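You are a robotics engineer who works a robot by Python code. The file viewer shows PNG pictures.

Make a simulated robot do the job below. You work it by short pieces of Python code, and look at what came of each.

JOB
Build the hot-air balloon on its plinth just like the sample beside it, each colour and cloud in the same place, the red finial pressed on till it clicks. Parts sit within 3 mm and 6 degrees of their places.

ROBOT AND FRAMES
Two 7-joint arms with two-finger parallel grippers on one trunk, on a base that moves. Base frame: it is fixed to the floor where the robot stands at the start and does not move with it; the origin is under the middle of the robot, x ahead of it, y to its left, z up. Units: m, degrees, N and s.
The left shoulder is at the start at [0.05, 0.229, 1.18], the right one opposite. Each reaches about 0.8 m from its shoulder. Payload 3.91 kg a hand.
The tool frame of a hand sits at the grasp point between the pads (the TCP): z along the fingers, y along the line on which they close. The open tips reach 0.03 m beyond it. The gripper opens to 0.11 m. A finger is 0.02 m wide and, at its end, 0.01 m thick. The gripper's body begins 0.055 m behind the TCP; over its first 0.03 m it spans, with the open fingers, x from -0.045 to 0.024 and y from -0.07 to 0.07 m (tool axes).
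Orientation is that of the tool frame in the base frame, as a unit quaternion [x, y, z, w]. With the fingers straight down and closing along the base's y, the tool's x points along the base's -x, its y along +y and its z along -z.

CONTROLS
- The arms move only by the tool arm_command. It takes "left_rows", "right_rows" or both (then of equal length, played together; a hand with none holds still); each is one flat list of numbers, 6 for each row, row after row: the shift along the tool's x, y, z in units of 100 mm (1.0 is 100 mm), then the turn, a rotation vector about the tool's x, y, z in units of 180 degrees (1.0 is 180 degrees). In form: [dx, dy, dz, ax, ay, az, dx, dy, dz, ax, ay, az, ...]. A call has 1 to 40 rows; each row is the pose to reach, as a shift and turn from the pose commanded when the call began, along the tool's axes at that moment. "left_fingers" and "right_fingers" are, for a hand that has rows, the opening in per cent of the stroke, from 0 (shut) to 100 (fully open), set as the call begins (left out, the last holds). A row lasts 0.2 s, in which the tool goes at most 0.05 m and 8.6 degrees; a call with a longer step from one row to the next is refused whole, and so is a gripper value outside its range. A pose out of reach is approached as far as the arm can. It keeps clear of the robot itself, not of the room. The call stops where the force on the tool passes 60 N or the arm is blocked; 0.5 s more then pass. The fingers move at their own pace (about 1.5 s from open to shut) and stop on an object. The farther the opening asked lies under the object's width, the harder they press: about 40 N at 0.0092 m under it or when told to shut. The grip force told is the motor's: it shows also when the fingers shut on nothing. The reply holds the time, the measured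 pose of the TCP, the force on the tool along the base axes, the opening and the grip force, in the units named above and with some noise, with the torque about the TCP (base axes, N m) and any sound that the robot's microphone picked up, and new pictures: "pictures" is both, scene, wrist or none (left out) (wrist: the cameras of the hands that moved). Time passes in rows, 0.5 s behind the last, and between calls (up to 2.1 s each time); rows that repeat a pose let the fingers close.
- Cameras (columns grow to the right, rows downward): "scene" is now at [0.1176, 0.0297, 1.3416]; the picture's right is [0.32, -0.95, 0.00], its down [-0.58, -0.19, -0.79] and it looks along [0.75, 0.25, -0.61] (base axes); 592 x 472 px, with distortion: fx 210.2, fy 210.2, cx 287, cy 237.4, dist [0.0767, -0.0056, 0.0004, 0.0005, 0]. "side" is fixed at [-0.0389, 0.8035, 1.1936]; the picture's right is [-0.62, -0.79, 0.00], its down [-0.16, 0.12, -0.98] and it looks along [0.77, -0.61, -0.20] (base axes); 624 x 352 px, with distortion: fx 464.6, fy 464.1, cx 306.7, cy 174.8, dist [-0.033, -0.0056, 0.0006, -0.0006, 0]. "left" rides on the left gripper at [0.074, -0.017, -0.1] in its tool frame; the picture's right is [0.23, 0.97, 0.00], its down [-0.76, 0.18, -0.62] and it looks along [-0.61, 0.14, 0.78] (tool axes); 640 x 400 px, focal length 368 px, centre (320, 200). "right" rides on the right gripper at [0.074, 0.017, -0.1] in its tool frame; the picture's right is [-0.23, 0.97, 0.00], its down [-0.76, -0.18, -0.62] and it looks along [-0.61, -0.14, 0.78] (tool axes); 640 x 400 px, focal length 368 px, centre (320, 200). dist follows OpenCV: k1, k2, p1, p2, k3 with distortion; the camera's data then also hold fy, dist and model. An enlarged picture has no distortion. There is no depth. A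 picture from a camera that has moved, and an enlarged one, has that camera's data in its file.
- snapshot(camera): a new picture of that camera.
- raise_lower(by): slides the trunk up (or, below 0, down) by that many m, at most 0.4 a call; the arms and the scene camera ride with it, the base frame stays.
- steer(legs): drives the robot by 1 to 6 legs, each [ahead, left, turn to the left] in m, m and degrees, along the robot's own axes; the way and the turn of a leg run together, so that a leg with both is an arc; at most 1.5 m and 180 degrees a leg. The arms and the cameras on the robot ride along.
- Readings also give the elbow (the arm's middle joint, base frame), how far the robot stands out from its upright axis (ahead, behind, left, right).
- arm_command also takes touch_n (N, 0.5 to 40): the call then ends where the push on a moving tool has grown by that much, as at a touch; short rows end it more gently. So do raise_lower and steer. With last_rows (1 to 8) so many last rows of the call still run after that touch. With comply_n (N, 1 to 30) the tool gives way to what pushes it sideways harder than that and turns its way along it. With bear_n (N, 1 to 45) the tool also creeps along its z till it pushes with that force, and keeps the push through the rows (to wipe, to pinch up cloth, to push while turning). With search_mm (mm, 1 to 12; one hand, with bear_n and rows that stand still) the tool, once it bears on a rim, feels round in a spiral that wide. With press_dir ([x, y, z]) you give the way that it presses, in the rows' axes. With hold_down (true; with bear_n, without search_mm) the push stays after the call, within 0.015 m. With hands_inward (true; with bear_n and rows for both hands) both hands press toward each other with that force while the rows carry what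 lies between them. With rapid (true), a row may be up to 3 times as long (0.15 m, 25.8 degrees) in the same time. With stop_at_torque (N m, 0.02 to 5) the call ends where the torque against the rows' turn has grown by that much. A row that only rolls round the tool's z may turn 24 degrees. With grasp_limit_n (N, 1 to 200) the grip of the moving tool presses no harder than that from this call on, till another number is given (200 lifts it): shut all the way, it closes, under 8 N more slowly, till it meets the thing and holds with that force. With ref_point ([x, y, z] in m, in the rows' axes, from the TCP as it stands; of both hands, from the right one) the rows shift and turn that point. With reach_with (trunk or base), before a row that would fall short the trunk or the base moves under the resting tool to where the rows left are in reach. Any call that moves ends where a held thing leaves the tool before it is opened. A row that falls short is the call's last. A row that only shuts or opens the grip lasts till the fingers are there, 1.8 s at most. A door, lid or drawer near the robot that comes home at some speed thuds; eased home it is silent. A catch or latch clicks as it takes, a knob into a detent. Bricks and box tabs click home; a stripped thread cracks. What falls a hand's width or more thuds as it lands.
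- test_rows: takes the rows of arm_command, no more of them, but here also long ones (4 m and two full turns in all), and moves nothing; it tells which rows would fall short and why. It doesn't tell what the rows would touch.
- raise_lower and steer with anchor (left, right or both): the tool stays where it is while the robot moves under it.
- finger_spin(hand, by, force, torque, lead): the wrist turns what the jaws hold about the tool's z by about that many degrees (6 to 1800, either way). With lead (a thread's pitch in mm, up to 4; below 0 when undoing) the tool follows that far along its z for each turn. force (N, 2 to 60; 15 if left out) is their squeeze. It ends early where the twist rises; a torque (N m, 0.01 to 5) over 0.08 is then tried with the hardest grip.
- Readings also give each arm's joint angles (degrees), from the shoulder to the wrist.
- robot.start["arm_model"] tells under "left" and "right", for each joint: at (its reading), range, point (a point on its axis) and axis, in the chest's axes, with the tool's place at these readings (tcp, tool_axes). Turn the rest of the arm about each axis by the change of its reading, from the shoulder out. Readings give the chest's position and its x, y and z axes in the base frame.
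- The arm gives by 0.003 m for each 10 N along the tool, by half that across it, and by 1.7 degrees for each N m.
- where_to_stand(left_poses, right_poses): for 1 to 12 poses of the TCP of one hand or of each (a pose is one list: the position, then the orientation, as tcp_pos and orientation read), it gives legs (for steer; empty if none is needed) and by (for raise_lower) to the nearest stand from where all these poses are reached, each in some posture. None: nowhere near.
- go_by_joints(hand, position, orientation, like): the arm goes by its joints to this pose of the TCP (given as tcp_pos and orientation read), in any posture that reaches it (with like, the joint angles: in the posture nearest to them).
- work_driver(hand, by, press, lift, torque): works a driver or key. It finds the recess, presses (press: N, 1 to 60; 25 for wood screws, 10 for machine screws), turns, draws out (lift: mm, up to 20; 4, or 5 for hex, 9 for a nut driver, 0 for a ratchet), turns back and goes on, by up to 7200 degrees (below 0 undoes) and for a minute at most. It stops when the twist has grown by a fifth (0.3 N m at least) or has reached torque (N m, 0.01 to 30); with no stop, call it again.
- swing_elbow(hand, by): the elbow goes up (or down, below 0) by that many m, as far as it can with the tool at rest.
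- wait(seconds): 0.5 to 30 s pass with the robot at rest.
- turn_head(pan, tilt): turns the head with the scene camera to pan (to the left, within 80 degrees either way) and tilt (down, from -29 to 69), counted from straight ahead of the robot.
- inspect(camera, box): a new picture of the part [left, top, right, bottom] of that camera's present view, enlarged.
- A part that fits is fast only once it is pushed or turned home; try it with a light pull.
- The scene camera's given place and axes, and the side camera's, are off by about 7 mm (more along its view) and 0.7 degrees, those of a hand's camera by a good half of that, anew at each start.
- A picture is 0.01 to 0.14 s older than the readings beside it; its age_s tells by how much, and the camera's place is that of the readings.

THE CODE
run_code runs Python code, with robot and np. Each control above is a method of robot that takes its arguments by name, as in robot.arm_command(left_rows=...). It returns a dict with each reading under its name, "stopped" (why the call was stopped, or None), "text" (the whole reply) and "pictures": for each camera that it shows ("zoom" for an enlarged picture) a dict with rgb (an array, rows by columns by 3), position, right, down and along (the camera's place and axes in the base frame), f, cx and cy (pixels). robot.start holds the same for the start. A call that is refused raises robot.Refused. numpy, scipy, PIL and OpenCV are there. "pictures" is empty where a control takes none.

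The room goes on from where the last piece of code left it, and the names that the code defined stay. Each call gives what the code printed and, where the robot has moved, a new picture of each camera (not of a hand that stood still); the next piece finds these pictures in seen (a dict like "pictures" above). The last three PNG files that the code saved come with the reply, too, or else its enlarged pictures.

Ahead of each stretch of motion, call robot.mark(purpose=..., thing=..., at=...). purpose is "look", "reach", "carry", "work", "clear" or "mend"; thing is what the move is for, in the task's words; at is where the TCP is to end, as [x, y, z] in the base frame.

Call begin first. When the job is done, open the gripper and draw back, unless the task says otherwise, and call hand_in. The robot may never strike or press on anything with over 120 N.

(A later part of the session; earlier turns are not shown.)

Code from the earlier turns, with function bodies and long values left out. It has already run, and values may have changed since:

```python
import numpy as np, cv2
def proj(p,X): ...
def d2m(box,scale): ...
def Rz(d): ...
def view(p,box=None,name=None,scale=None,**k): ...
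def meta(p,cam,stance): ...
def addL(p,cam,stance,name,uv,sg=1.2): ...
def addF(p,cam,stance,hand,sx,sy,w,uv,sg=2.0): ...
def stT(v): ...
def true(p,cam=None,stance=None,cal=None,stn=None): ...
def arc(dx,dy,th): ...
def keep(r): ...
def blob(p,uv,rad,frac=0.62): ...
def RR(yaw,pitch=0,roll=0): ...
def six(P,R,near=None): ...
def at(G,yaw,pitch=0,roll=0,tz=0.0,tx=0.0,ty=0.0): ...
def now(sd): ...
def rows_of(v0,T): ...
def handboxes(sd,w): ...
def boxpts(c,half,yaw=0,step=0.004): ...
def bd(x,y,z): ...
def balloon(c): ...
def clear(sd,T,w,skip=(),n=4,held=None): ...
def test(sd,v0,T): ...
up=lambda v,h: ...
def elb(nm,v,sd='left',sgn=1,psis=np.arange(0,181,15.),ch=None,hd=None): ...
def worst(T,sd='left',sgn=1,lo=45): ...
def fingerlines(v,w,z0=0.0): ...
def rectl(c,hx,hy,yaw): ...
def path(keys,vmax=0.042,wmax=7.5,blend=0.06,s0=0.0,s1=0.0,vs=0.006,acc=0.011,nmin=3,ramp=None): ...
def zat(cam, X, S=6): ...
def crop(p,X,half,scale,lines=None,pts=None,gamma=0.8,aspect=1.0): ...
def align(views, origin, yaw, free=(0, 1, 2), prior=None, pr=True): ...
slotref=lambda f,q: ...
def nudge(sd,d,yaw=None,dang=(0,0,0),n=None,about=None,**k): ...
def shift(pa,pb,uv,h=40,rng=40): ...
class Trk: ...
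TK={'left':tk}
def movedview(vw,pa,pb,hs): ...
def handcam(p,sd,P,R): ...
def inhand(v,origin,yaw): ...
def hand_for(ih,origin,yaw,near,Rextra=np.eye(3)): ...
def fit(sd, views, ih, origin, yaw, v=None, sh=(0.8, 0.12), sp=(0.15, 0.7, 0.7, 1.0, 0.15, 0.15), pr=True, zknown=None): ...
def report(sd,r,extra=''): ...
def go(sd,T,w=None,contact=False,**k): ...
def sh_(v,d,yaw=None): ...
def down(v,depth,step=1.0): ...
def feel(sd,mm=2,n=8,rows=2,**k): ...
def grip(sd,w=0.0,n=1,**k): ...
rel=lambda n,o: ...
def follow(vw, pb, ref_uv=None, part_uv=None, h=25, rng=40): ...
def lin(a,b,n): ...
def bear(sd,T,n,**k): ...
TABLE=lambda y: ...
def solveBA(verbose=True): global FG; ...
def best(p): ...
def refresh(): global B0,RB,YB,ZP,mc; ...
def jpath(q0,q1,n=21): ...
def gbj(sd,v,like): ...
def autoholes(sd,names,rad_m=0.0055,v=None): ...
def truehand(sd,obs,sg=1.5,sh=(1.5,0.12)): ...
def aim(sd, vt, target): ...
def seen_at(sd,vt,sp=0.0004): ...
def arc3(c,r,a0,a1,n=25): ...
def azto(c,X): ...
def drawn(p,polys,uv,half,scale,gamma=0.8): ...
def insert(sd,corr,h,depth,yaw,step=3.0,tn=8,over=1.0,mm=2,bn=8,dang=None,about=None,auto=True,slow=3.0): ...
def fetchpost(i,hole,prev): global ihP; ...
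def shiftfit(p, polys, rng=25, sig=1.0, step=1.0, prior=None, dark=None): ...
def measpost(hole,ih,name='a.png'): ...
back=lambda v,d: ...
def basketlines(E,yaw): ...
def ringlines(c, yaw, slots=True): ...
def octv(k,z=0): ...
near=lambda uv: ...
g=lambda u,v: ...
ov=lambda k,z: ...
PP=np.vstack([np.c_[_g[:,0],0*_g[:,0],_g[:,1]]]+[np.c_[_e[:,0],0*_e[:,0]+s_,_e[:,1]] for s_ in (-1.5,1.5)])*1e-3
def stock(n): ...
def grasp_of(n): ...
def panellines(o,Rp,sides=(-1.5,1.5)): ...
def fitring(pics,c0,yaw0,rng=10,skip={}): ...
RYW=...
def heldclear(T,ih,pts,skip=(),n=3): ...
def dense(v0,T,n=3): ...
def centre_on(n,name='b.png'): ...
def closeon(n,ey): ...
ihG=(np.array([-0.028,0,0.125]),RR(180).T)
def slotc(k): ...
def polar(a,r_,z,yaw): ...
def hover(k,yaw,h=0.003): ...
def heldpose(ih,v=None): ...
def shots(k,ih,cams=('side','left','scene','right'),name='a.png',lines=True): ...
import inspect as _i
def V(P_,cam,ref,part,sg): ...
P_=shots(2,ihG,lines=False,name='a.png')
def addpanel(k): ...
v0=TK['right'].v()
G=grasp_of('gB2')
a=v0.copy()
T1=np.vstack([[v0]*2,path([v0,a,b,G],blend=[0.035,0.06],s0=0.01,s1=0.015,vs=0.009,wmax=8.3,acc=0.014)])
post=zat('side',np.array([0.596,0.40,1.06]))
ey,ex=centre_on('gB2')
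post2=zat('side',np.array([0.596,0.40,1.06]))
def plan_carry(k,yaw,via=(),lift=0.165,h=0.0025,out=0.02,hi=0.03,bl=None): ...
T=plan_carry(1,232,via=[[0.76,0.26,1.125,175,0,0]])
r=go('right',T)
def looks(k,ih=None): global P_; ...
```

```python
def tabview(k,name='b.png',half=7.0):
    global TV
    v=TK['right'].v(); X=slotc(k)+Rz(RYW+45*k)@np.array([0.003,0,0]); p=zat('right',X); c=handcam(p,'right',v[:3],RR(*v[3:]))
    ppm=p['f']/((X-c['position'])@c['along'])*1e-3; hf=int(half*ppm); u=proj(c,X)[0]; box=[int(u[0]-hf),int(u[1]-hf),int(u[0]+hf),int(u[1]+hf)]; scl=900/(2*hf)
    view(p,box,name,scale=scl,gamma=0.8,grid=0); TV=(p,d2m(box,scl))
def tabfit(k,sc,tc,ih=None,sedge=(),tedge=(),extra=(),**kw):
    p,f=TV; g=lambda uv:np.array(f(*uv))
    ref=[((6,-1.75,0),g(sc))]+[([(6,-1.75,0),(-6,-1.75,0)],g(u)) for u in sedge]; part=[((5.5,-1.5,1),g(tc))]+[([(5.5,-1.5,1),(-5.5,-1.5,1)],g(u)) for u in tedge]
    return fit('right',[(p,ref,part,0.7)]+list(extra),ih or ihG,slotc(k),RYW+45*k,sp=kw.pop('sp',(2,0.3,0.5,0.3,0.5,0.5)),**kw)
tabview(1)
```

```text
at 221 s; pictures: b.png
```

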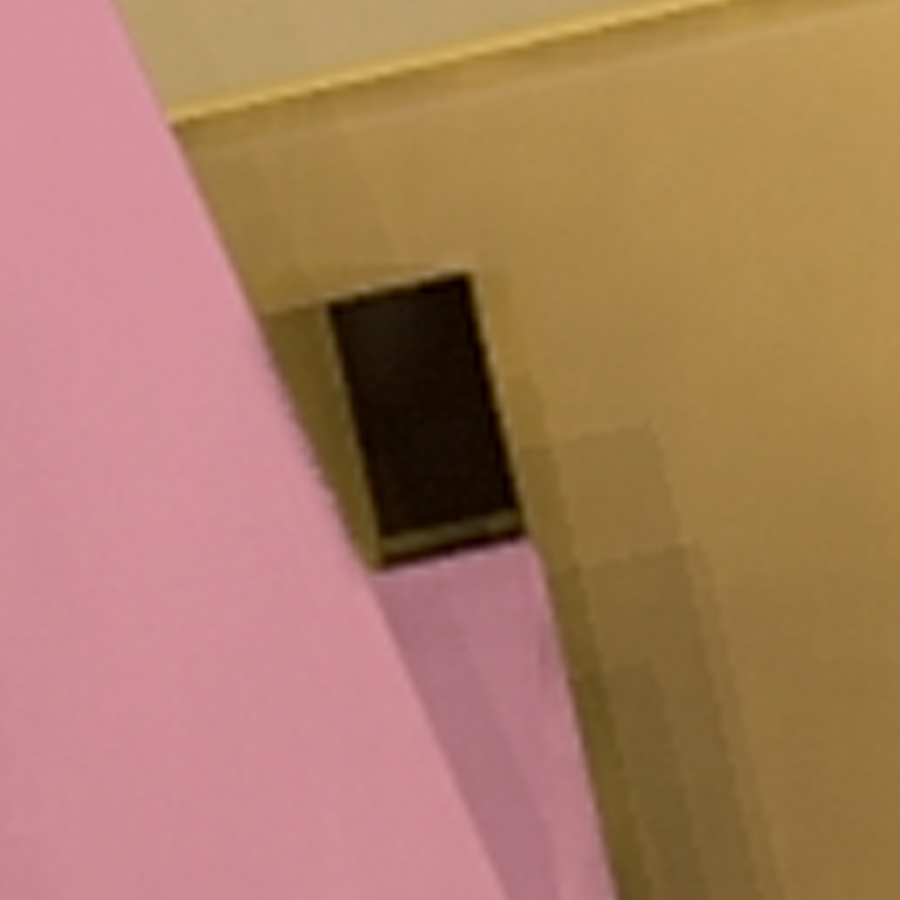

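```python
lv=V(P_,'left',[((-6,1.75,0),(838,160)),((-6,-1.75,0),(806,172))],[((-5.5,1.5,1),(799,184)),((-5.5,-1.5,1),(770,194)),([(-5.5,1.5,1),(-5.5,1.5,60)],(640,520)),([(-5.5,-1.5,1),(-5.5,-1.5,60)],(612,520))],1.5)
d,ih2,vt=tabfit(1,(471,272),(534,538),sedge=[(522,515)],tedge=[(612,895)])
d,ih2,vt=tabfit(1,(471,272),(534,538),sedge=[(522,515)],tedge=[(612,895)],extra=[lv])
```

```text
offset [-2.2  -0.58  2.93 -0.04 -0.01  0.02] +- [0.4  0.1  0.89 0.32 0.51 0.46] | rms 0.45 max 1.1 hand [ 0.7  -0.43 -0.09 -0.02 -0.04  0.01] part [-2.27  0.34  0.12 -0.01 -0.01  0.01]
offset [-2.04 -0.62  3.36  0.   -0.15  0.1 ] +- [0.17 0.08 0.33 0.31 0.37 0.46] | rms 0.44 max 1.1 hand [ 0.79 -0.38  0.22 -0.01 -0.04  0.02] part [-2.23  0.33  0.25  0.03 -0.13  0.08]
at 221 s; pictures: none, as the robot has not moved
```

```python
def nudge(k,d,n=None):
    v0=TK['right'].v(); return go('right',lin(v0,sh_(v0,d,RYW+45*k),n or max(2,int(np.ceil(np.linalg.norm(d)/1.3)))),touch_n=4,contact=True)
ihP=ih2
r=nudge(1,[2.1,0.6,-2.3]); tabview(1); P_=shots(1,ihP,lines=False,name='a.png')
```

```text
t 222.4 stop None | cmd [  0.6252   0.4261   1.0572 231.9843   0.002   -0.0049] res [-0.4 -0.2  0. ] [-0.02  0.12 -0.02] | F [0.2, 0.0, -0.3] M [0.01, 0.0, -0.03] w 0.0019 39.8 | q [  81   17  -80   82   81  -96 -126] el [0.686 0.136 1.222] cz 1.2645
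at 222 s; pictures: scene, side, b.png, a.png
```

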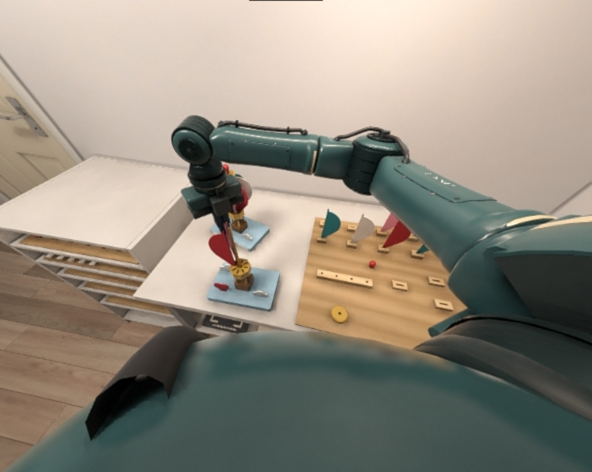

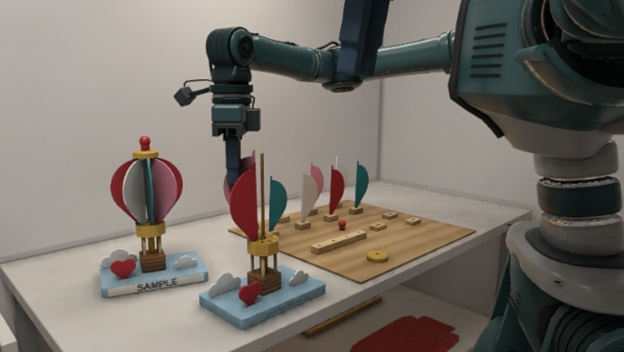

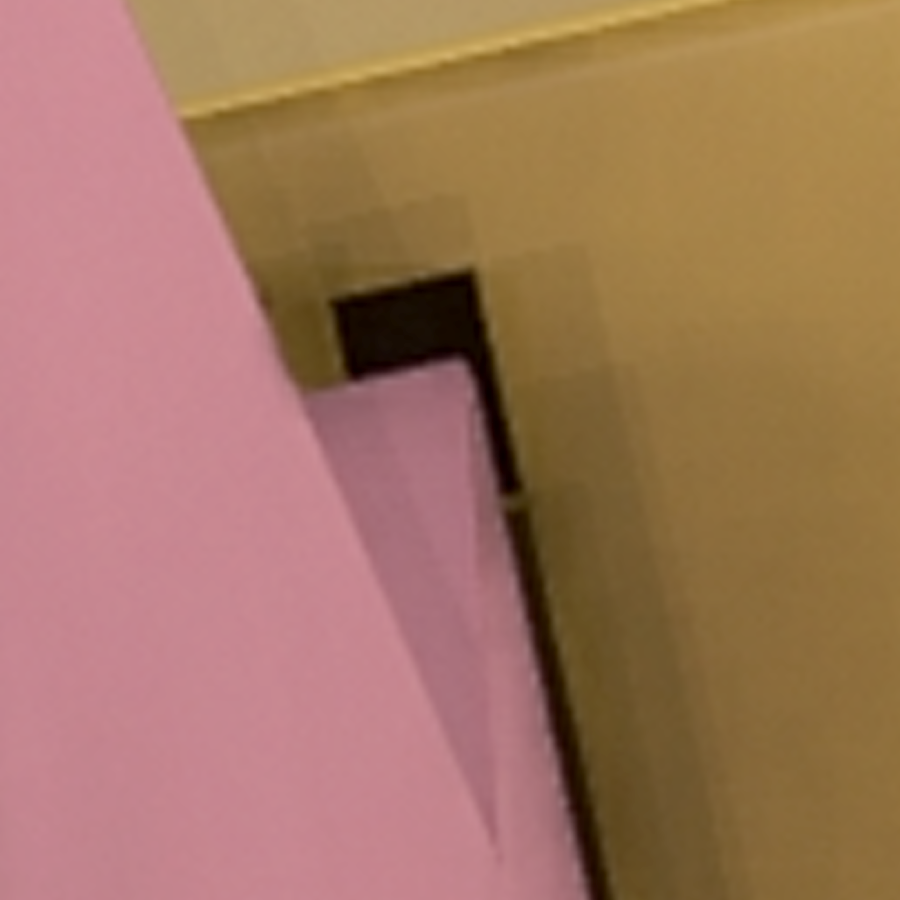

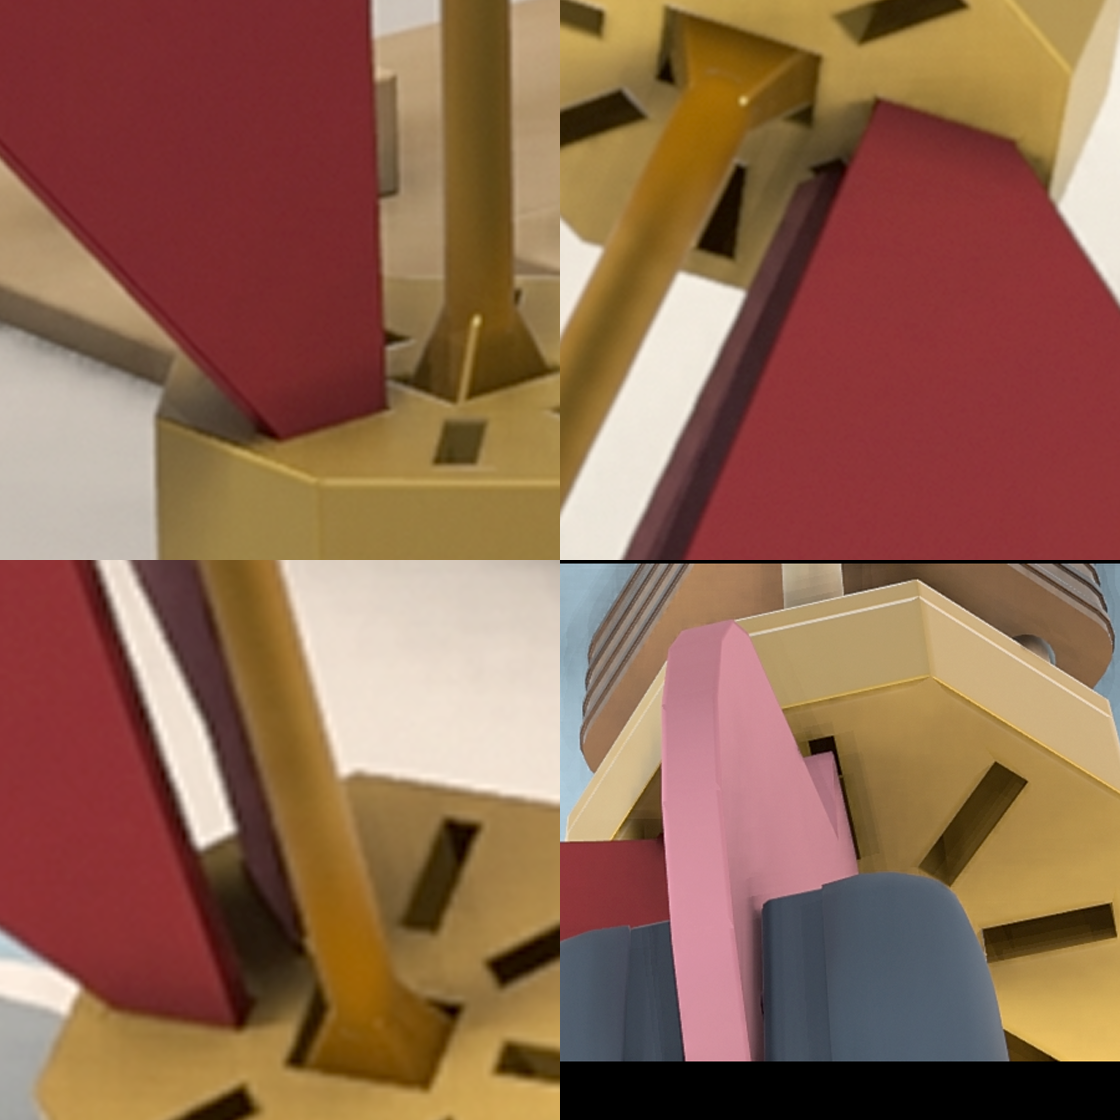

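```python
def slidein(k,h,c=(0,0),outw=0.7,over=0.8,tn=5):
    v0=TK['right'].v(); D=h+18+over
    zs=np.r_[np.linspace(0,h+1.5,3)[1:],np.linspace(h+1.5,D-2.4,6)[1:],D-1.2,D]
    T=[sh_(v0,[c[0]+outw*np.clip((z-h-1.5)/8,0,1),c[1],-z],RYW+45*k) for z in zs]
    r=go('right',T,touch_n=tn,contact=True); print('went %.1f of %.1f'%((v0[2]-TK['right'].v()[2])*1e3,h+18)); return r
r=slidein(1,1.0,(0,0.03)); P_=shots(1,ihP,lines=False,name='a.png')
```

```text
t 223.7 stop stopped in row 4 (right hand): the force on the tool changed by as much as was asked; the commanded pose now lies on the row's line, as far along as the tool got | cmd [  0.6252   0.4261   1.0572 231.9841   0.0039  -0.0058] res [-0.  -1.1  0. ] [-0.06  0.09 -0.02] | F [-0.5, -0.6, 1.1] M [0.0, 0.02, 0.0] w 0.0019 40.1 | q [  81   17  -80   82   80  -96 -126] el [0.686 0.133 1.22 ] cz 1.2644
  >> ["stopped in row 4 (right hand): the force on the tool changed by as much as was asked; the commanded pose now lies on the row's line, as far along as the tool got"]
went 0.0 of 19.0
at 224 s; pictures: scene, side, a.png
```

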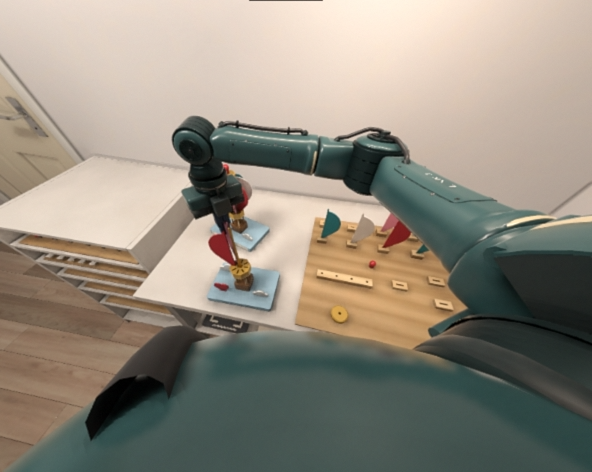

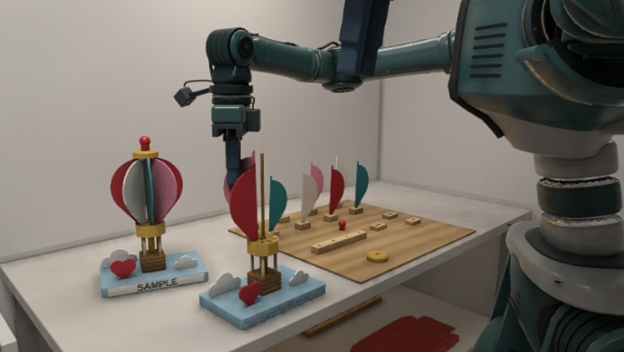

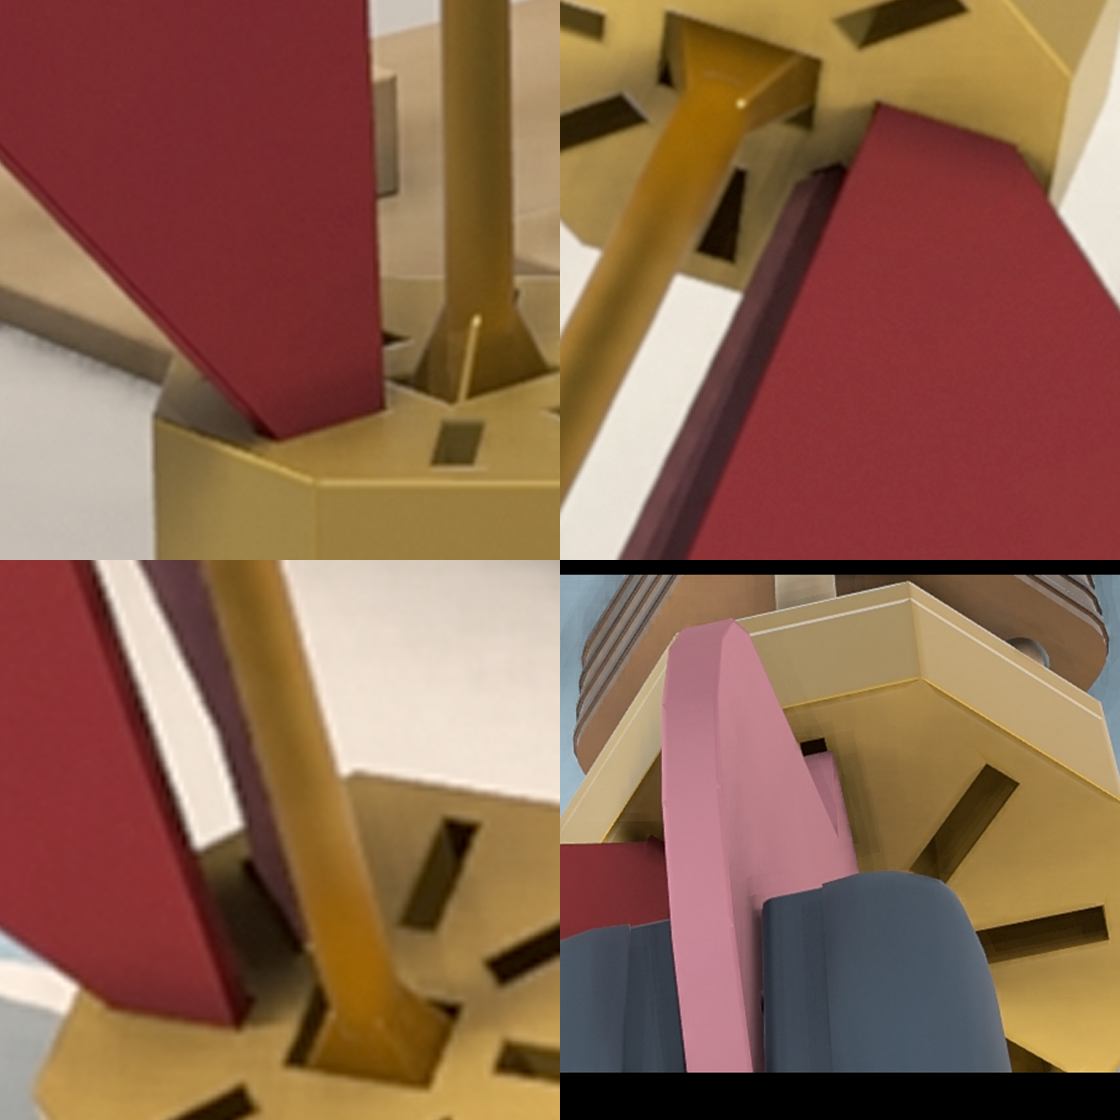

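```python
tabview(1)
for i in range(3):
    s=robot.snapshot(camera='side'); print(np.round(s['right_tcp_pos'],4) if 'right_tcp_pos' in s else list(s.keys()))
print(TK['right'].v().round(4))
```

```text
['stopped', 'text', 'taken', 'pictures']
['stopped', 'text', 'taken', 'pictures']
['stopped', 'text', 'taken', 'pictures']
[  0.6252   0.4261   1.0572 231.9841   0.0039  -0.0058]
at 224 s; pictures: b.png
```

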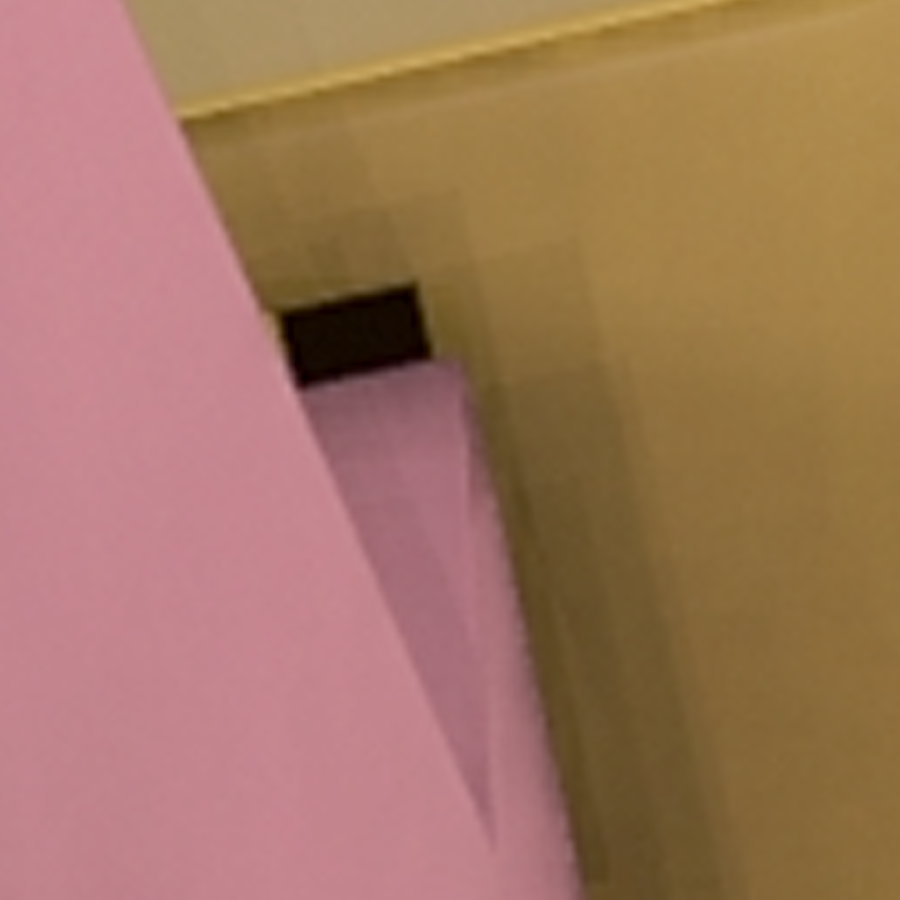

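```python
v0=TK['right'].v(); r=go('right',[sh_(v0,x,RYW+45) for x in [[0,0,0.9],[0,0.4,1.1],[0,0.65,0.7],[0,0.65,0.1],[0,0.65,-0.5]]],touch_n=4,contact=True); tabview(1)
```

```text
t 225.1 stop None | cmd [  0.6247   0.4265   1.0564 231.9831   0.0055  -0.0065] res [ 0.8 -0.6 -0.6] [-0.05  0.07 -0.04] | F [0.3, -0.1, -0.3] M [0.0, 0.0, 0.01] w 0.0019 40.3 | q [  81   17  -80   82   80  -95 -126] el [0.684 0.133 1.219] cz 1.2644
at 225 s; pictures: scene, side, b.png
```

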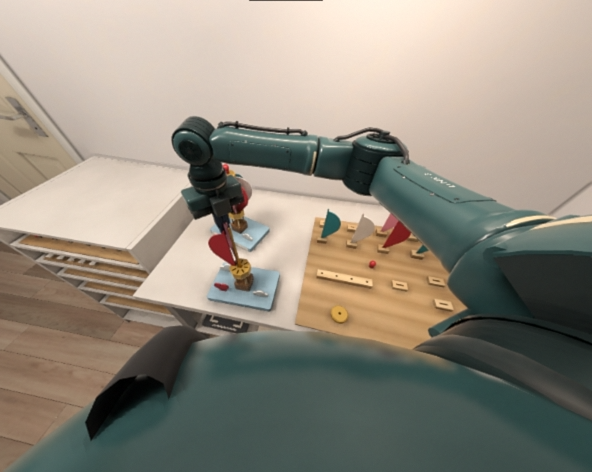

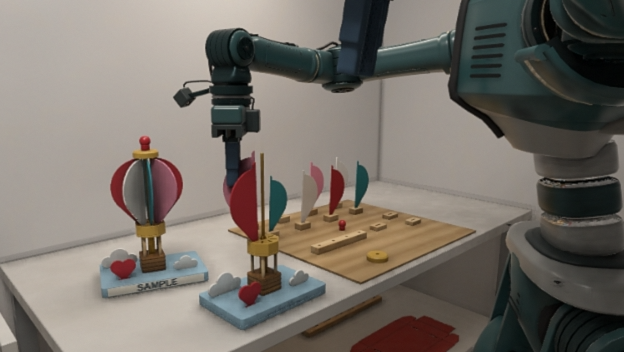

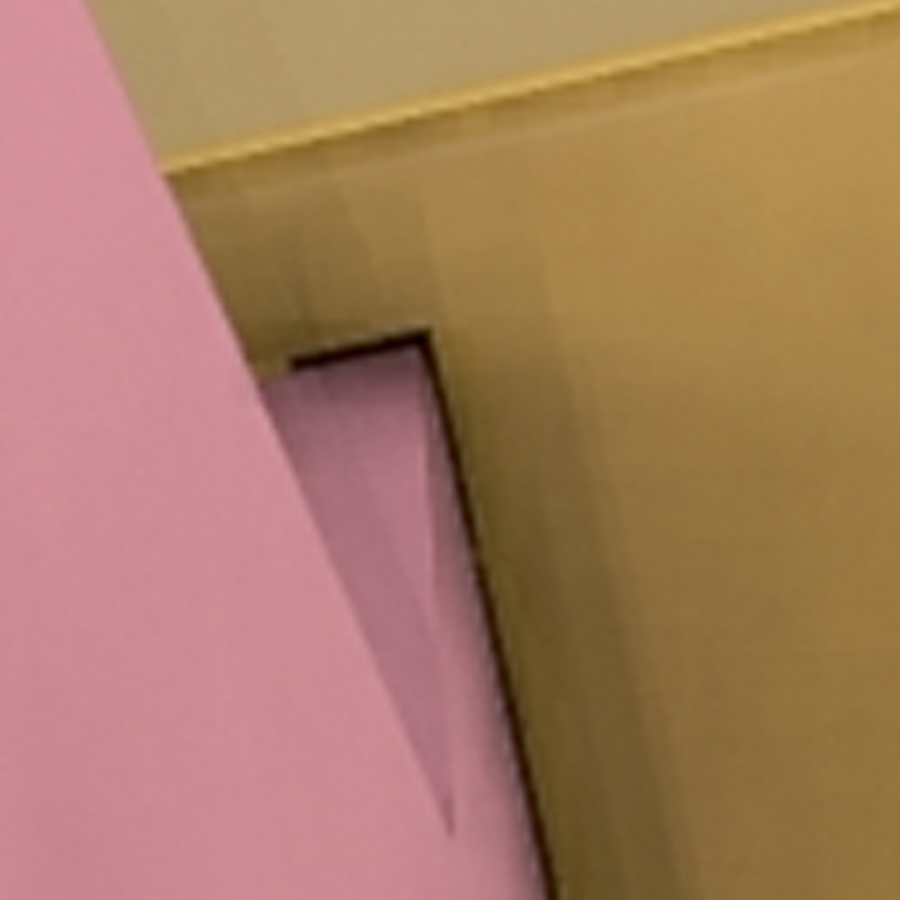

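```python
def slidein(k,h,c=(0,0),outw=0.5,over=0.8,tn=5):
    v0=TK['right'].v(); D=h+18+over
    zs=np.r_[1.5,np.linspace(1.5,D-2.4,6)[1:],D-1.2,D]
    T=[sh_(v0,[c[0]+outw*np.clip((z-1.5)/8,0,1),c[1],-z],RYW+45*k) for z in zs]
    r=go('right',T,touch_n=tn,contact=True); print('went %.1f of %.1f'%((v0[2]-TK['right'].v()[2])*1e3,h+18)); return r
r=slidein(1,-0.7,(0,0.15),outw=0.2); P_=shots(1,ihP,lines=False,name='a.png'); pre=zat('side',np.array([0.596,0.40,1.06])); _=view(pre,name='b.png',scale=1.5,grid=0)
```

```text
t 227.0 stop None | cmd [  0.6247   0.4268   1.0381 231.9817   0.0067  -0.0065] res [ 1.6 -0.7 -0.8] [-0.06  0.02 -0.04] | F [-0.5, 0.3, 0.8] M [0.0, 0.03, 0.0] w 0.0019 39.5 | q [  79   17  -81   82   79  -94 -127] el [0.684 0.136 1.212] cz 1.2645
went 18.3 of 17.3
at 227 s; pictures: scene, right, side, a.png, b.png
```

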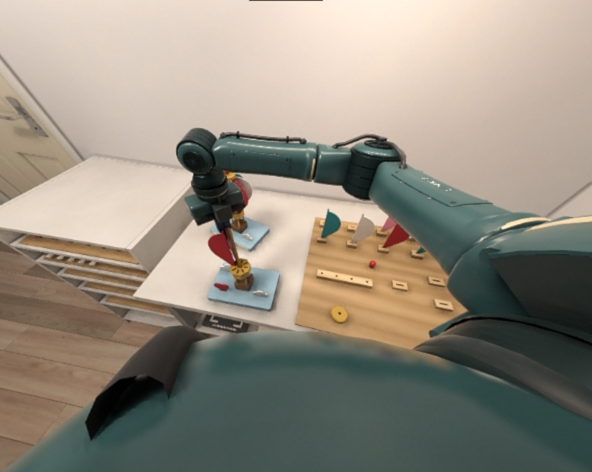

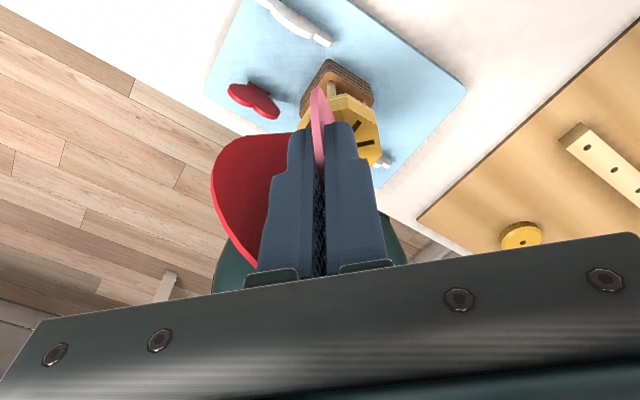

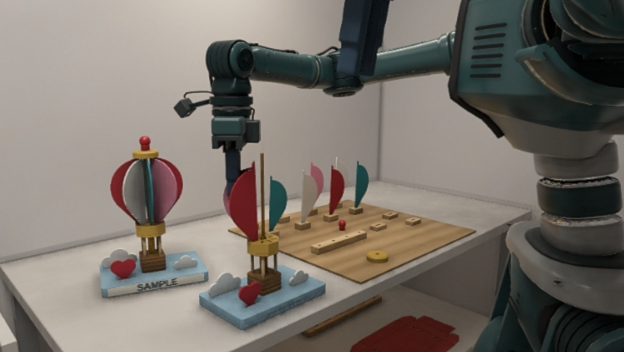

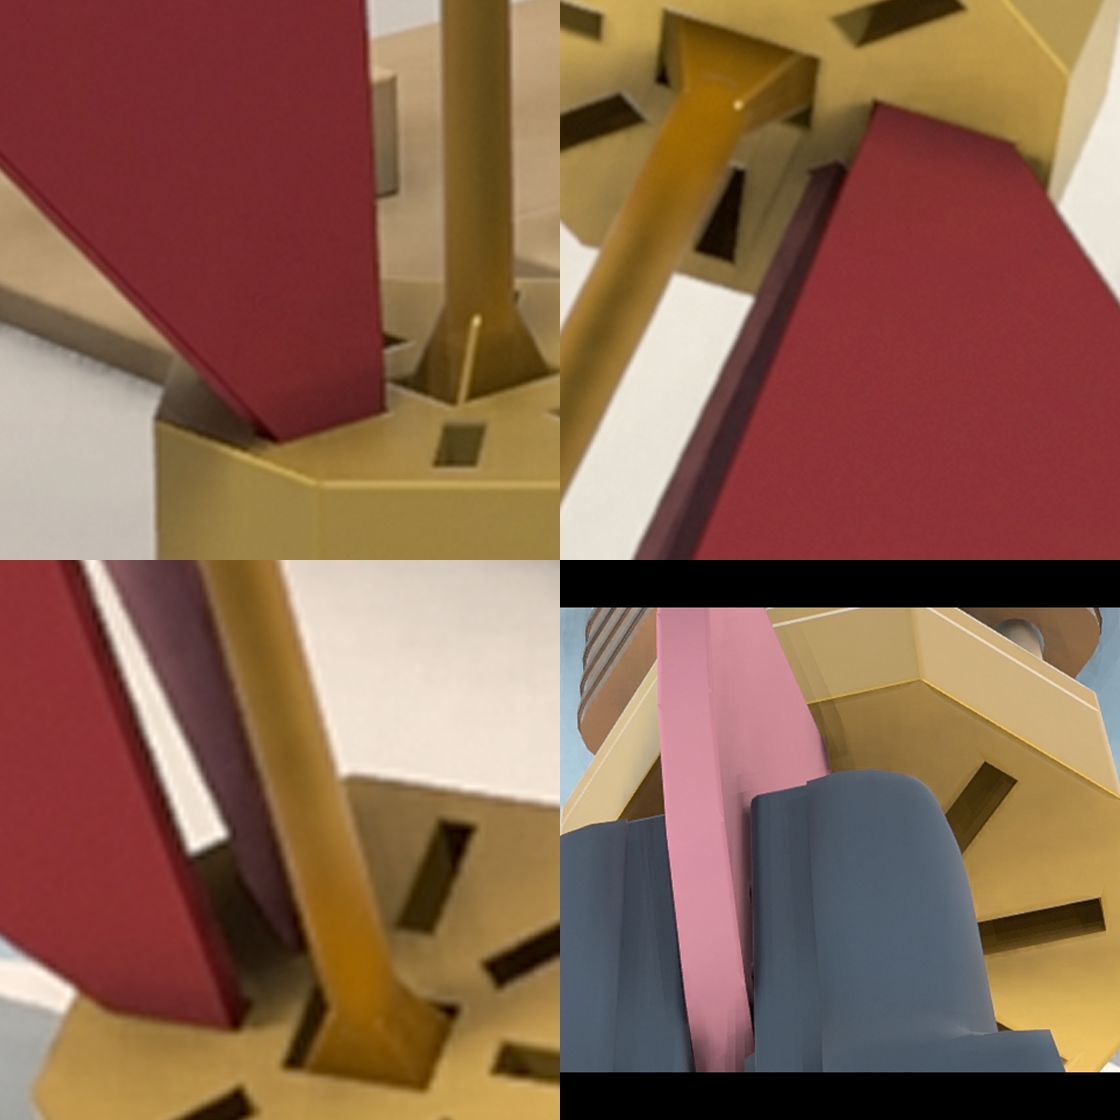

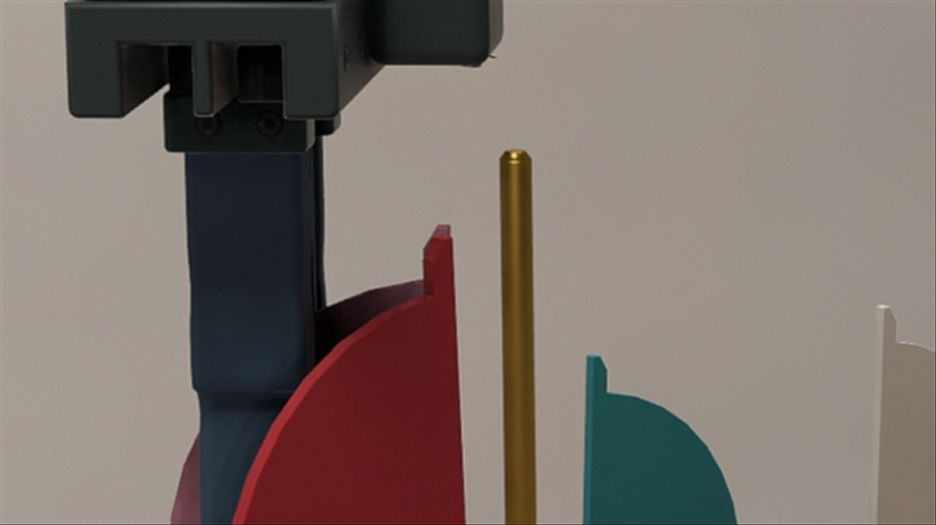

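```python
def inhand_meas(ih0=None,name='b.png'):
    ih0=ih0 or ihG; v=TK['right'].v(); R=RR(*v[3:]); o,Rp=heldpose(ih0); p=zat('right',o+Rp@np.array([0.046,0,0.085]),6); c=handcam(p,'right',v[:3],R)
    Ls=[proj(c,l[10:16]) for l in panellines(o,Rp)]+[proj(c,np.array([l[13] for l in panellines(o,Rp)]))]
    return p,c,o,Rp
p,c,o,Rp=inhand_meas(ihP); _=view(p,name='b.png',scale=1.5,lines=[proj(c,l[6:17]) for l in panellines(o,Rp)],grid=0,gamma=0.8)
_=view(p,name='a.png',scale=1.5,grid=0,gamma=0.8); print(ihP)
def plan_next(k,n):
    addpanel(k); v0=TK['right'].v(); G=grasp_of(n); a=v0.copy(); a[2]=1.135; b=back(G,0.12)
    T1=path([v0,a,b,G],blend=[0.035,0.06],s0=0.01,s1=0.015,vs=0.009,wmax=8.3,acc=0.014)
    print(len(T1),clear('right',dense(v0,T1),0.014,n=6)); print(test('right',v0,T1[:40])); return T1
T1=plan_next(1,'gF2')
```

```text
(array([-0.0302, -0.0003,  0.1248]), array([[ 1.    , -0.0014, -0.0023],
       [-0.0014, -1.    ,  0.0006],
       [-0.0023, -0.0006, -1.    ]]))
26 ['pan1-tip 4', 'gF2-tip 5', 'pan2-finger 7', 'mast-rail 27', 'gF3-rail 54', 'gB3-rail 59']
every row is in reach
at 227 s; pictures: scene, side, b.png, a.png
```

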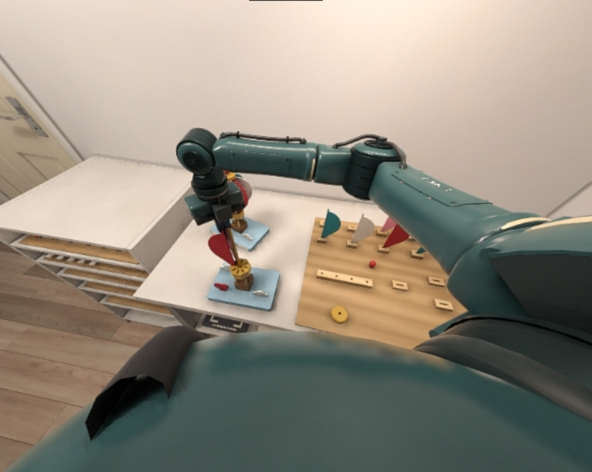

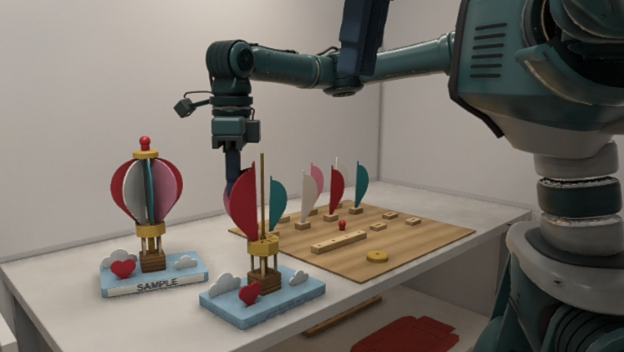

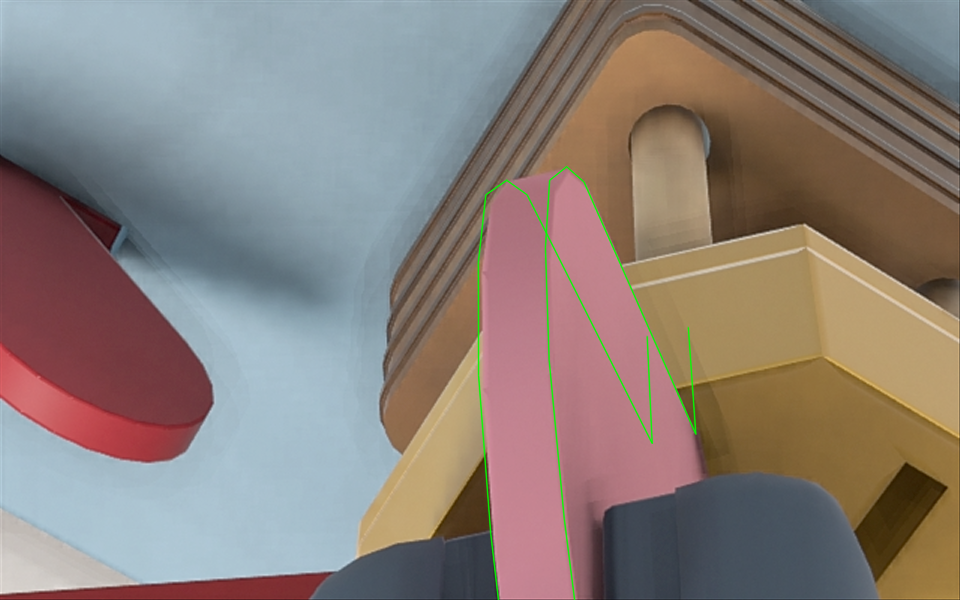

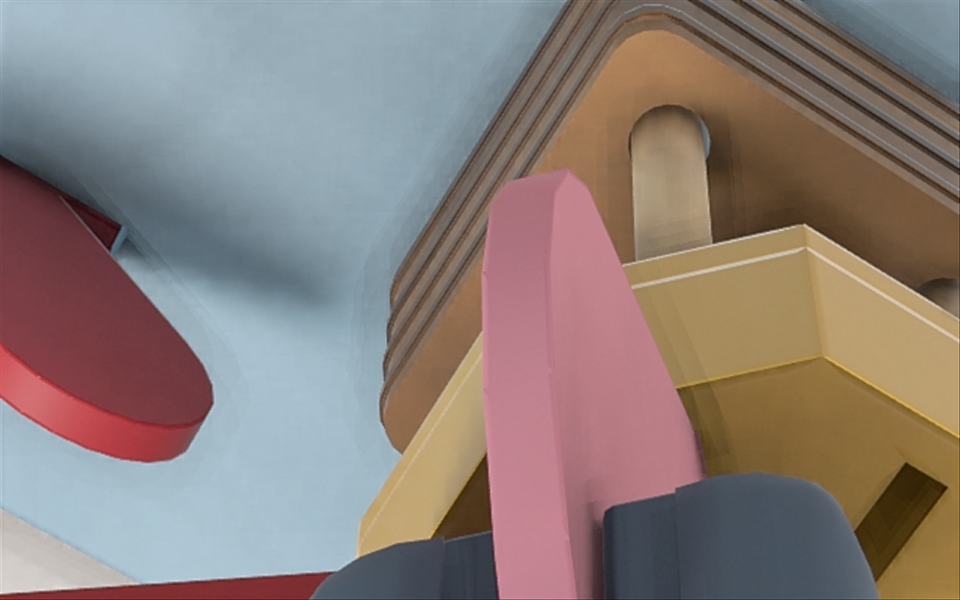

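```python
ihG=(np.array([-0.028,-0.0003,0.125]),ihG[1])
def centre_on(n,name='b.png'):
    v=TK['right'].v(); R=RR(*v[3:]); o,Rp=stock(n); p=zat('right',o+Rp@np.array([0.046,0,0.085]),6); c=handcam(p,'right',v[:3],R)
    PL=panellines(o,Rp); q_=proj(c,PL[0]); ia=int(np.argmin(np.where((np.arange(len(q_))>8)&(np.arange(len(q_))<15),q_[:,1],1e9)))
    Ls=[proj(c,PL[0][9:ia+1]),proj(c,PL[1][ia:16])]+[proj(c,np.array([l[ia] for l in PL]))]*4; dp,q=shiftfit(p,Ls,70,0.8)
    X=PL[0][ia]/2+PL[1][ia]/2; u=proj(c,X)[0]; J=np.c_[proj(c,X+R[:,1]*1e-3)[0]-u,proj(c,X+R[:,0]*1e-3)[0]-u]; e=np.linalg.solve(J,dp)
    print('panel off: across %.2f, along %.2f mm, q %.2f'%(e[0],e[1],q)); view(p,name=name,scale=1.2,lines=[l+dp for l in Ls],grid=0,gamma=0.8)
    return ((X-v[:3])@R)[1]*1e3+e[0],e[1]
def next_panel(k,n,thing,nthing,T1):
    v0=TK['right'].v(); robot.mark(purpose='clear',thing=thing,at=[float(v0[0]),float(v0[1]),1.135])
    r=go('right',[v0]*2,w=0.012); assert r['right_grip_width']>0.009
    robot.mark(purpose='reach',thing=nthing,at=[float(x) for x in T1[-1][:3]])
    r=go('right',T1); post=zat('side',np.array([0.596,0.39,1.05])); view(post,name='c.png',scale=1.5,grid=0); return centre_on(n)
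ey,ex=next_panel(1,'gF2','pink panel','white panel',T1); print(ey,ex)
```

```text
t 227.8 stop None | cmd [  0.6247   0.4268   1.0381 231.9817   0.0067  -0.0065]  | F [0.4, 0.7, -0.2] M [0.02, 0.01, -0.01] w 0.012 0.1 | q [  79   17  -81   81   79  -94 -127] el [0.686 0.135 1.212] cz 1.2644
t 233.5 stop None | cmd [ 0.8632  0.0653  0.9507 95.2549  2.0041  0.004 ] res [-0.4 -0.8 -1. ] [0.16 0.18 0.11] | F [0.4, 0.6, 0.0] M [0.03, 0.01, -0.04] w 0.012 0.0 | q [ 64  74 -80  87  85 -73 -41] el [ 0.681 -0.167  1.22 ] cz 1.2638
panel off: across 0.53, along -1.13 mm, q 0.81
0.507820904583205 -1.134131322703037
at 233 s; pictures: scene, right, side, c.png, b.png
```

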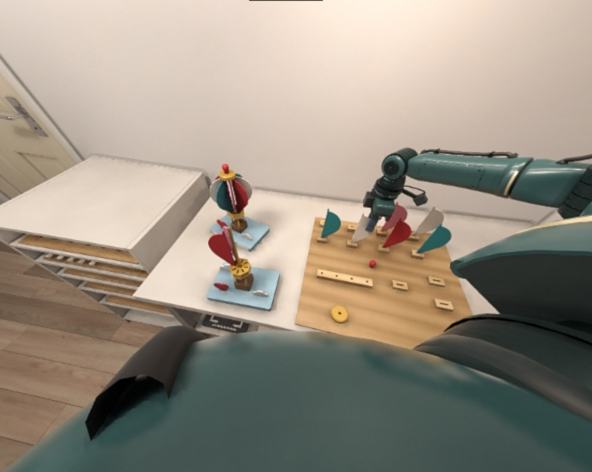

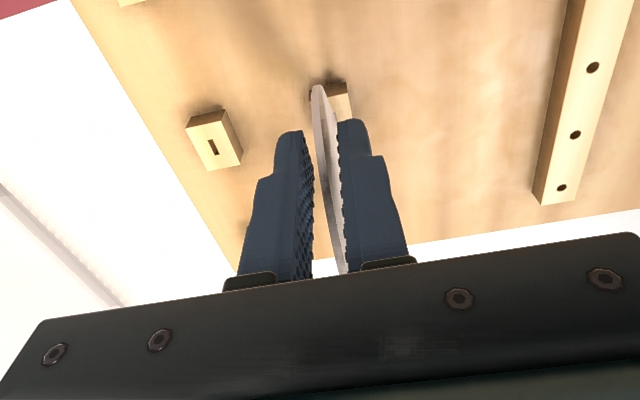

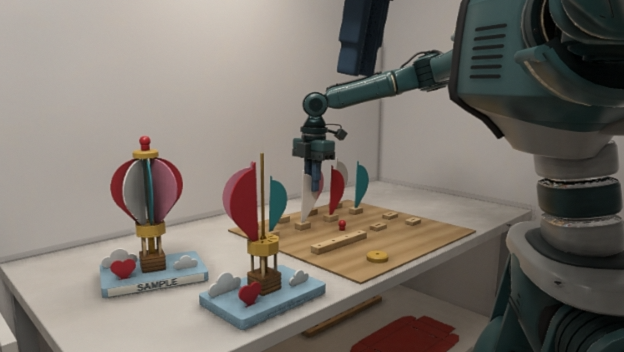

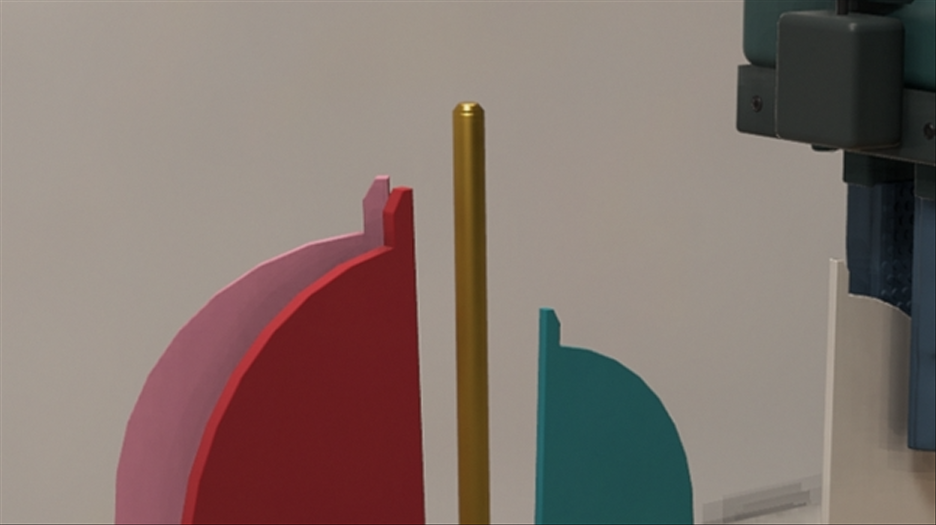

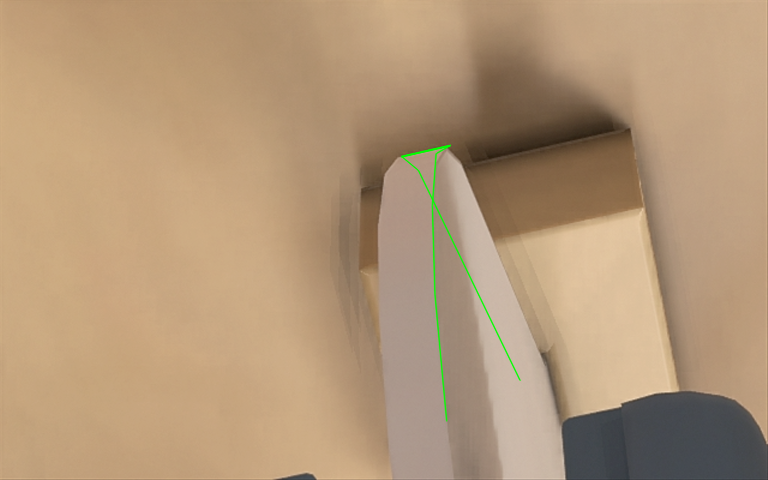

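```python
src=_i.getsource(centre_on).replace("proj(c,PL[0][9:ia+1]),proj(c,PL[1][ia:16])","proj(c,PL[1][9:ia+1]),proj(c,PL[0][ia:16])"); exec(src)
r=closeon('gF2',ey)
def ihfor(ex): return (np.array([-0.028+ex*1e-3,-0.0003,0.125]),ihG[1])
def plan_carry(k,yaw,ih,via=(),lift=0.165,h=0.0022,out=0.02,hi=0.03,bl=None):
    v0=TK['right'].v(); H=hand_for(ih,slotc(k)+[0,0,h],RYW+45*k,yaw); d=RYW+45*k
    pre=sh_(H,[out*1e3,0,hi*1e3],d); pre2=sh_(H,[0,0,8],d)
    keys=[v0,back(v0,lift)]+[np.array(x,float) for x in via]+[pre,pre2,H]
    T=path(keys,blend=bl or [0.04]+[0.06]*len(via)+[0.03,0.006],s0=0.012,s1=0.008,vs=0.006,wmax=8.3,acc=0.014)
    D=dense(v0,T); print(len(T),clear('right',D,0.003,n=5),'\n early',heldclear(D[9:-18],ih,PP,n=6),'\n late',heldclear(D[-18:],ih,PP,n=6)); print(test('right',v0,T[:40])); return T
ihP=ihfor(ex)
T=plan_carry(3,-38,ihP,via=[polar(-100,0.115,1.10,20),polar(190,0.095,1.09,-25)],lift=0.12)
```

```text
t 234.4 stop None | cmd [ 0.8628  0.0652  0.9505 95.2558  2.0072  0.0071] res [ 0.  -0.8 -0.6] [0.15 0.16 0.1 ] | F [0.5, 0.7, 0.5] M [-0.03, -0.02, 0.01] w 0.0017 39.4 | q [ 64  74 -80  87  85 -73 -41] el [ 0.681 -0.167  1.22 ] cz 1.2638
26 ['pan2-tip 15', 'mast-tip 33', 'pan1-tip 34', 'gF3-rail 54', 'gB3-rail 60'] 
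 early ['hgF2 12', 'board 31', 'gF1 40', 'ringP 49', 'gF3 52', 'mast 58'] 
 late ['ringP 4', 'pan2 6', 'mast 6', 'pan1 14', 'postP2 24', 'postP0 30']
every row is in reach
at 234 s; pictures: scene, right, side
```

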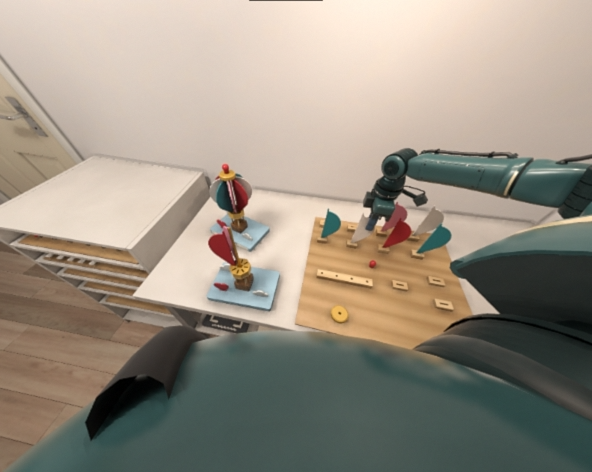

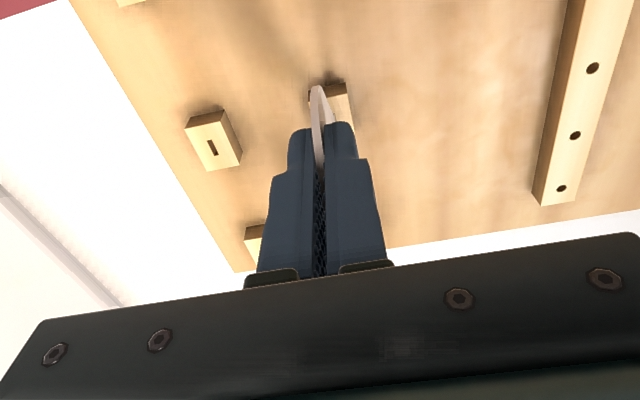

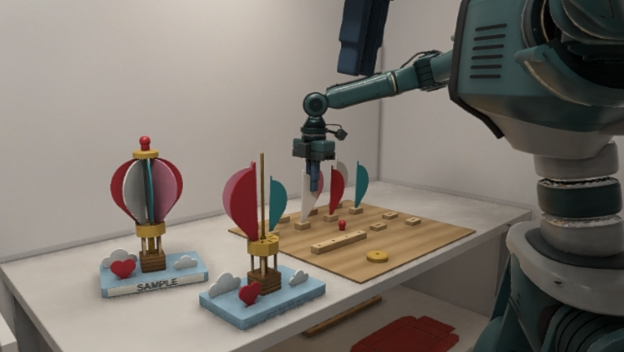

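```python
robot.mark(purpose='carry',thing='white panel',at=[float(x) for x in T[-1][:3]-[0,0,0.0205]])
r=go('right',T); tabview(3); P_=shots(3,ihP,lines=False,name='a.png')
```

```text
t 240.1 stop None | cmd [  0.5605   0.4174   1.0588 -38.0206  -0.0011  -0.0037] res [ 1.2 -0.4 -0.1] [-0.14  0.13 -0.12] | F [0.3, 0.4, 0.5] M [0.0, 0.0, 0.01] w 0.0017 39.9 | q [ 80  15 -81  91  81 -96 155] el [0.68  0.142 1.219] cz 1.2681
at 240 s; pictures: scene, right, side, b.png, a.png
```

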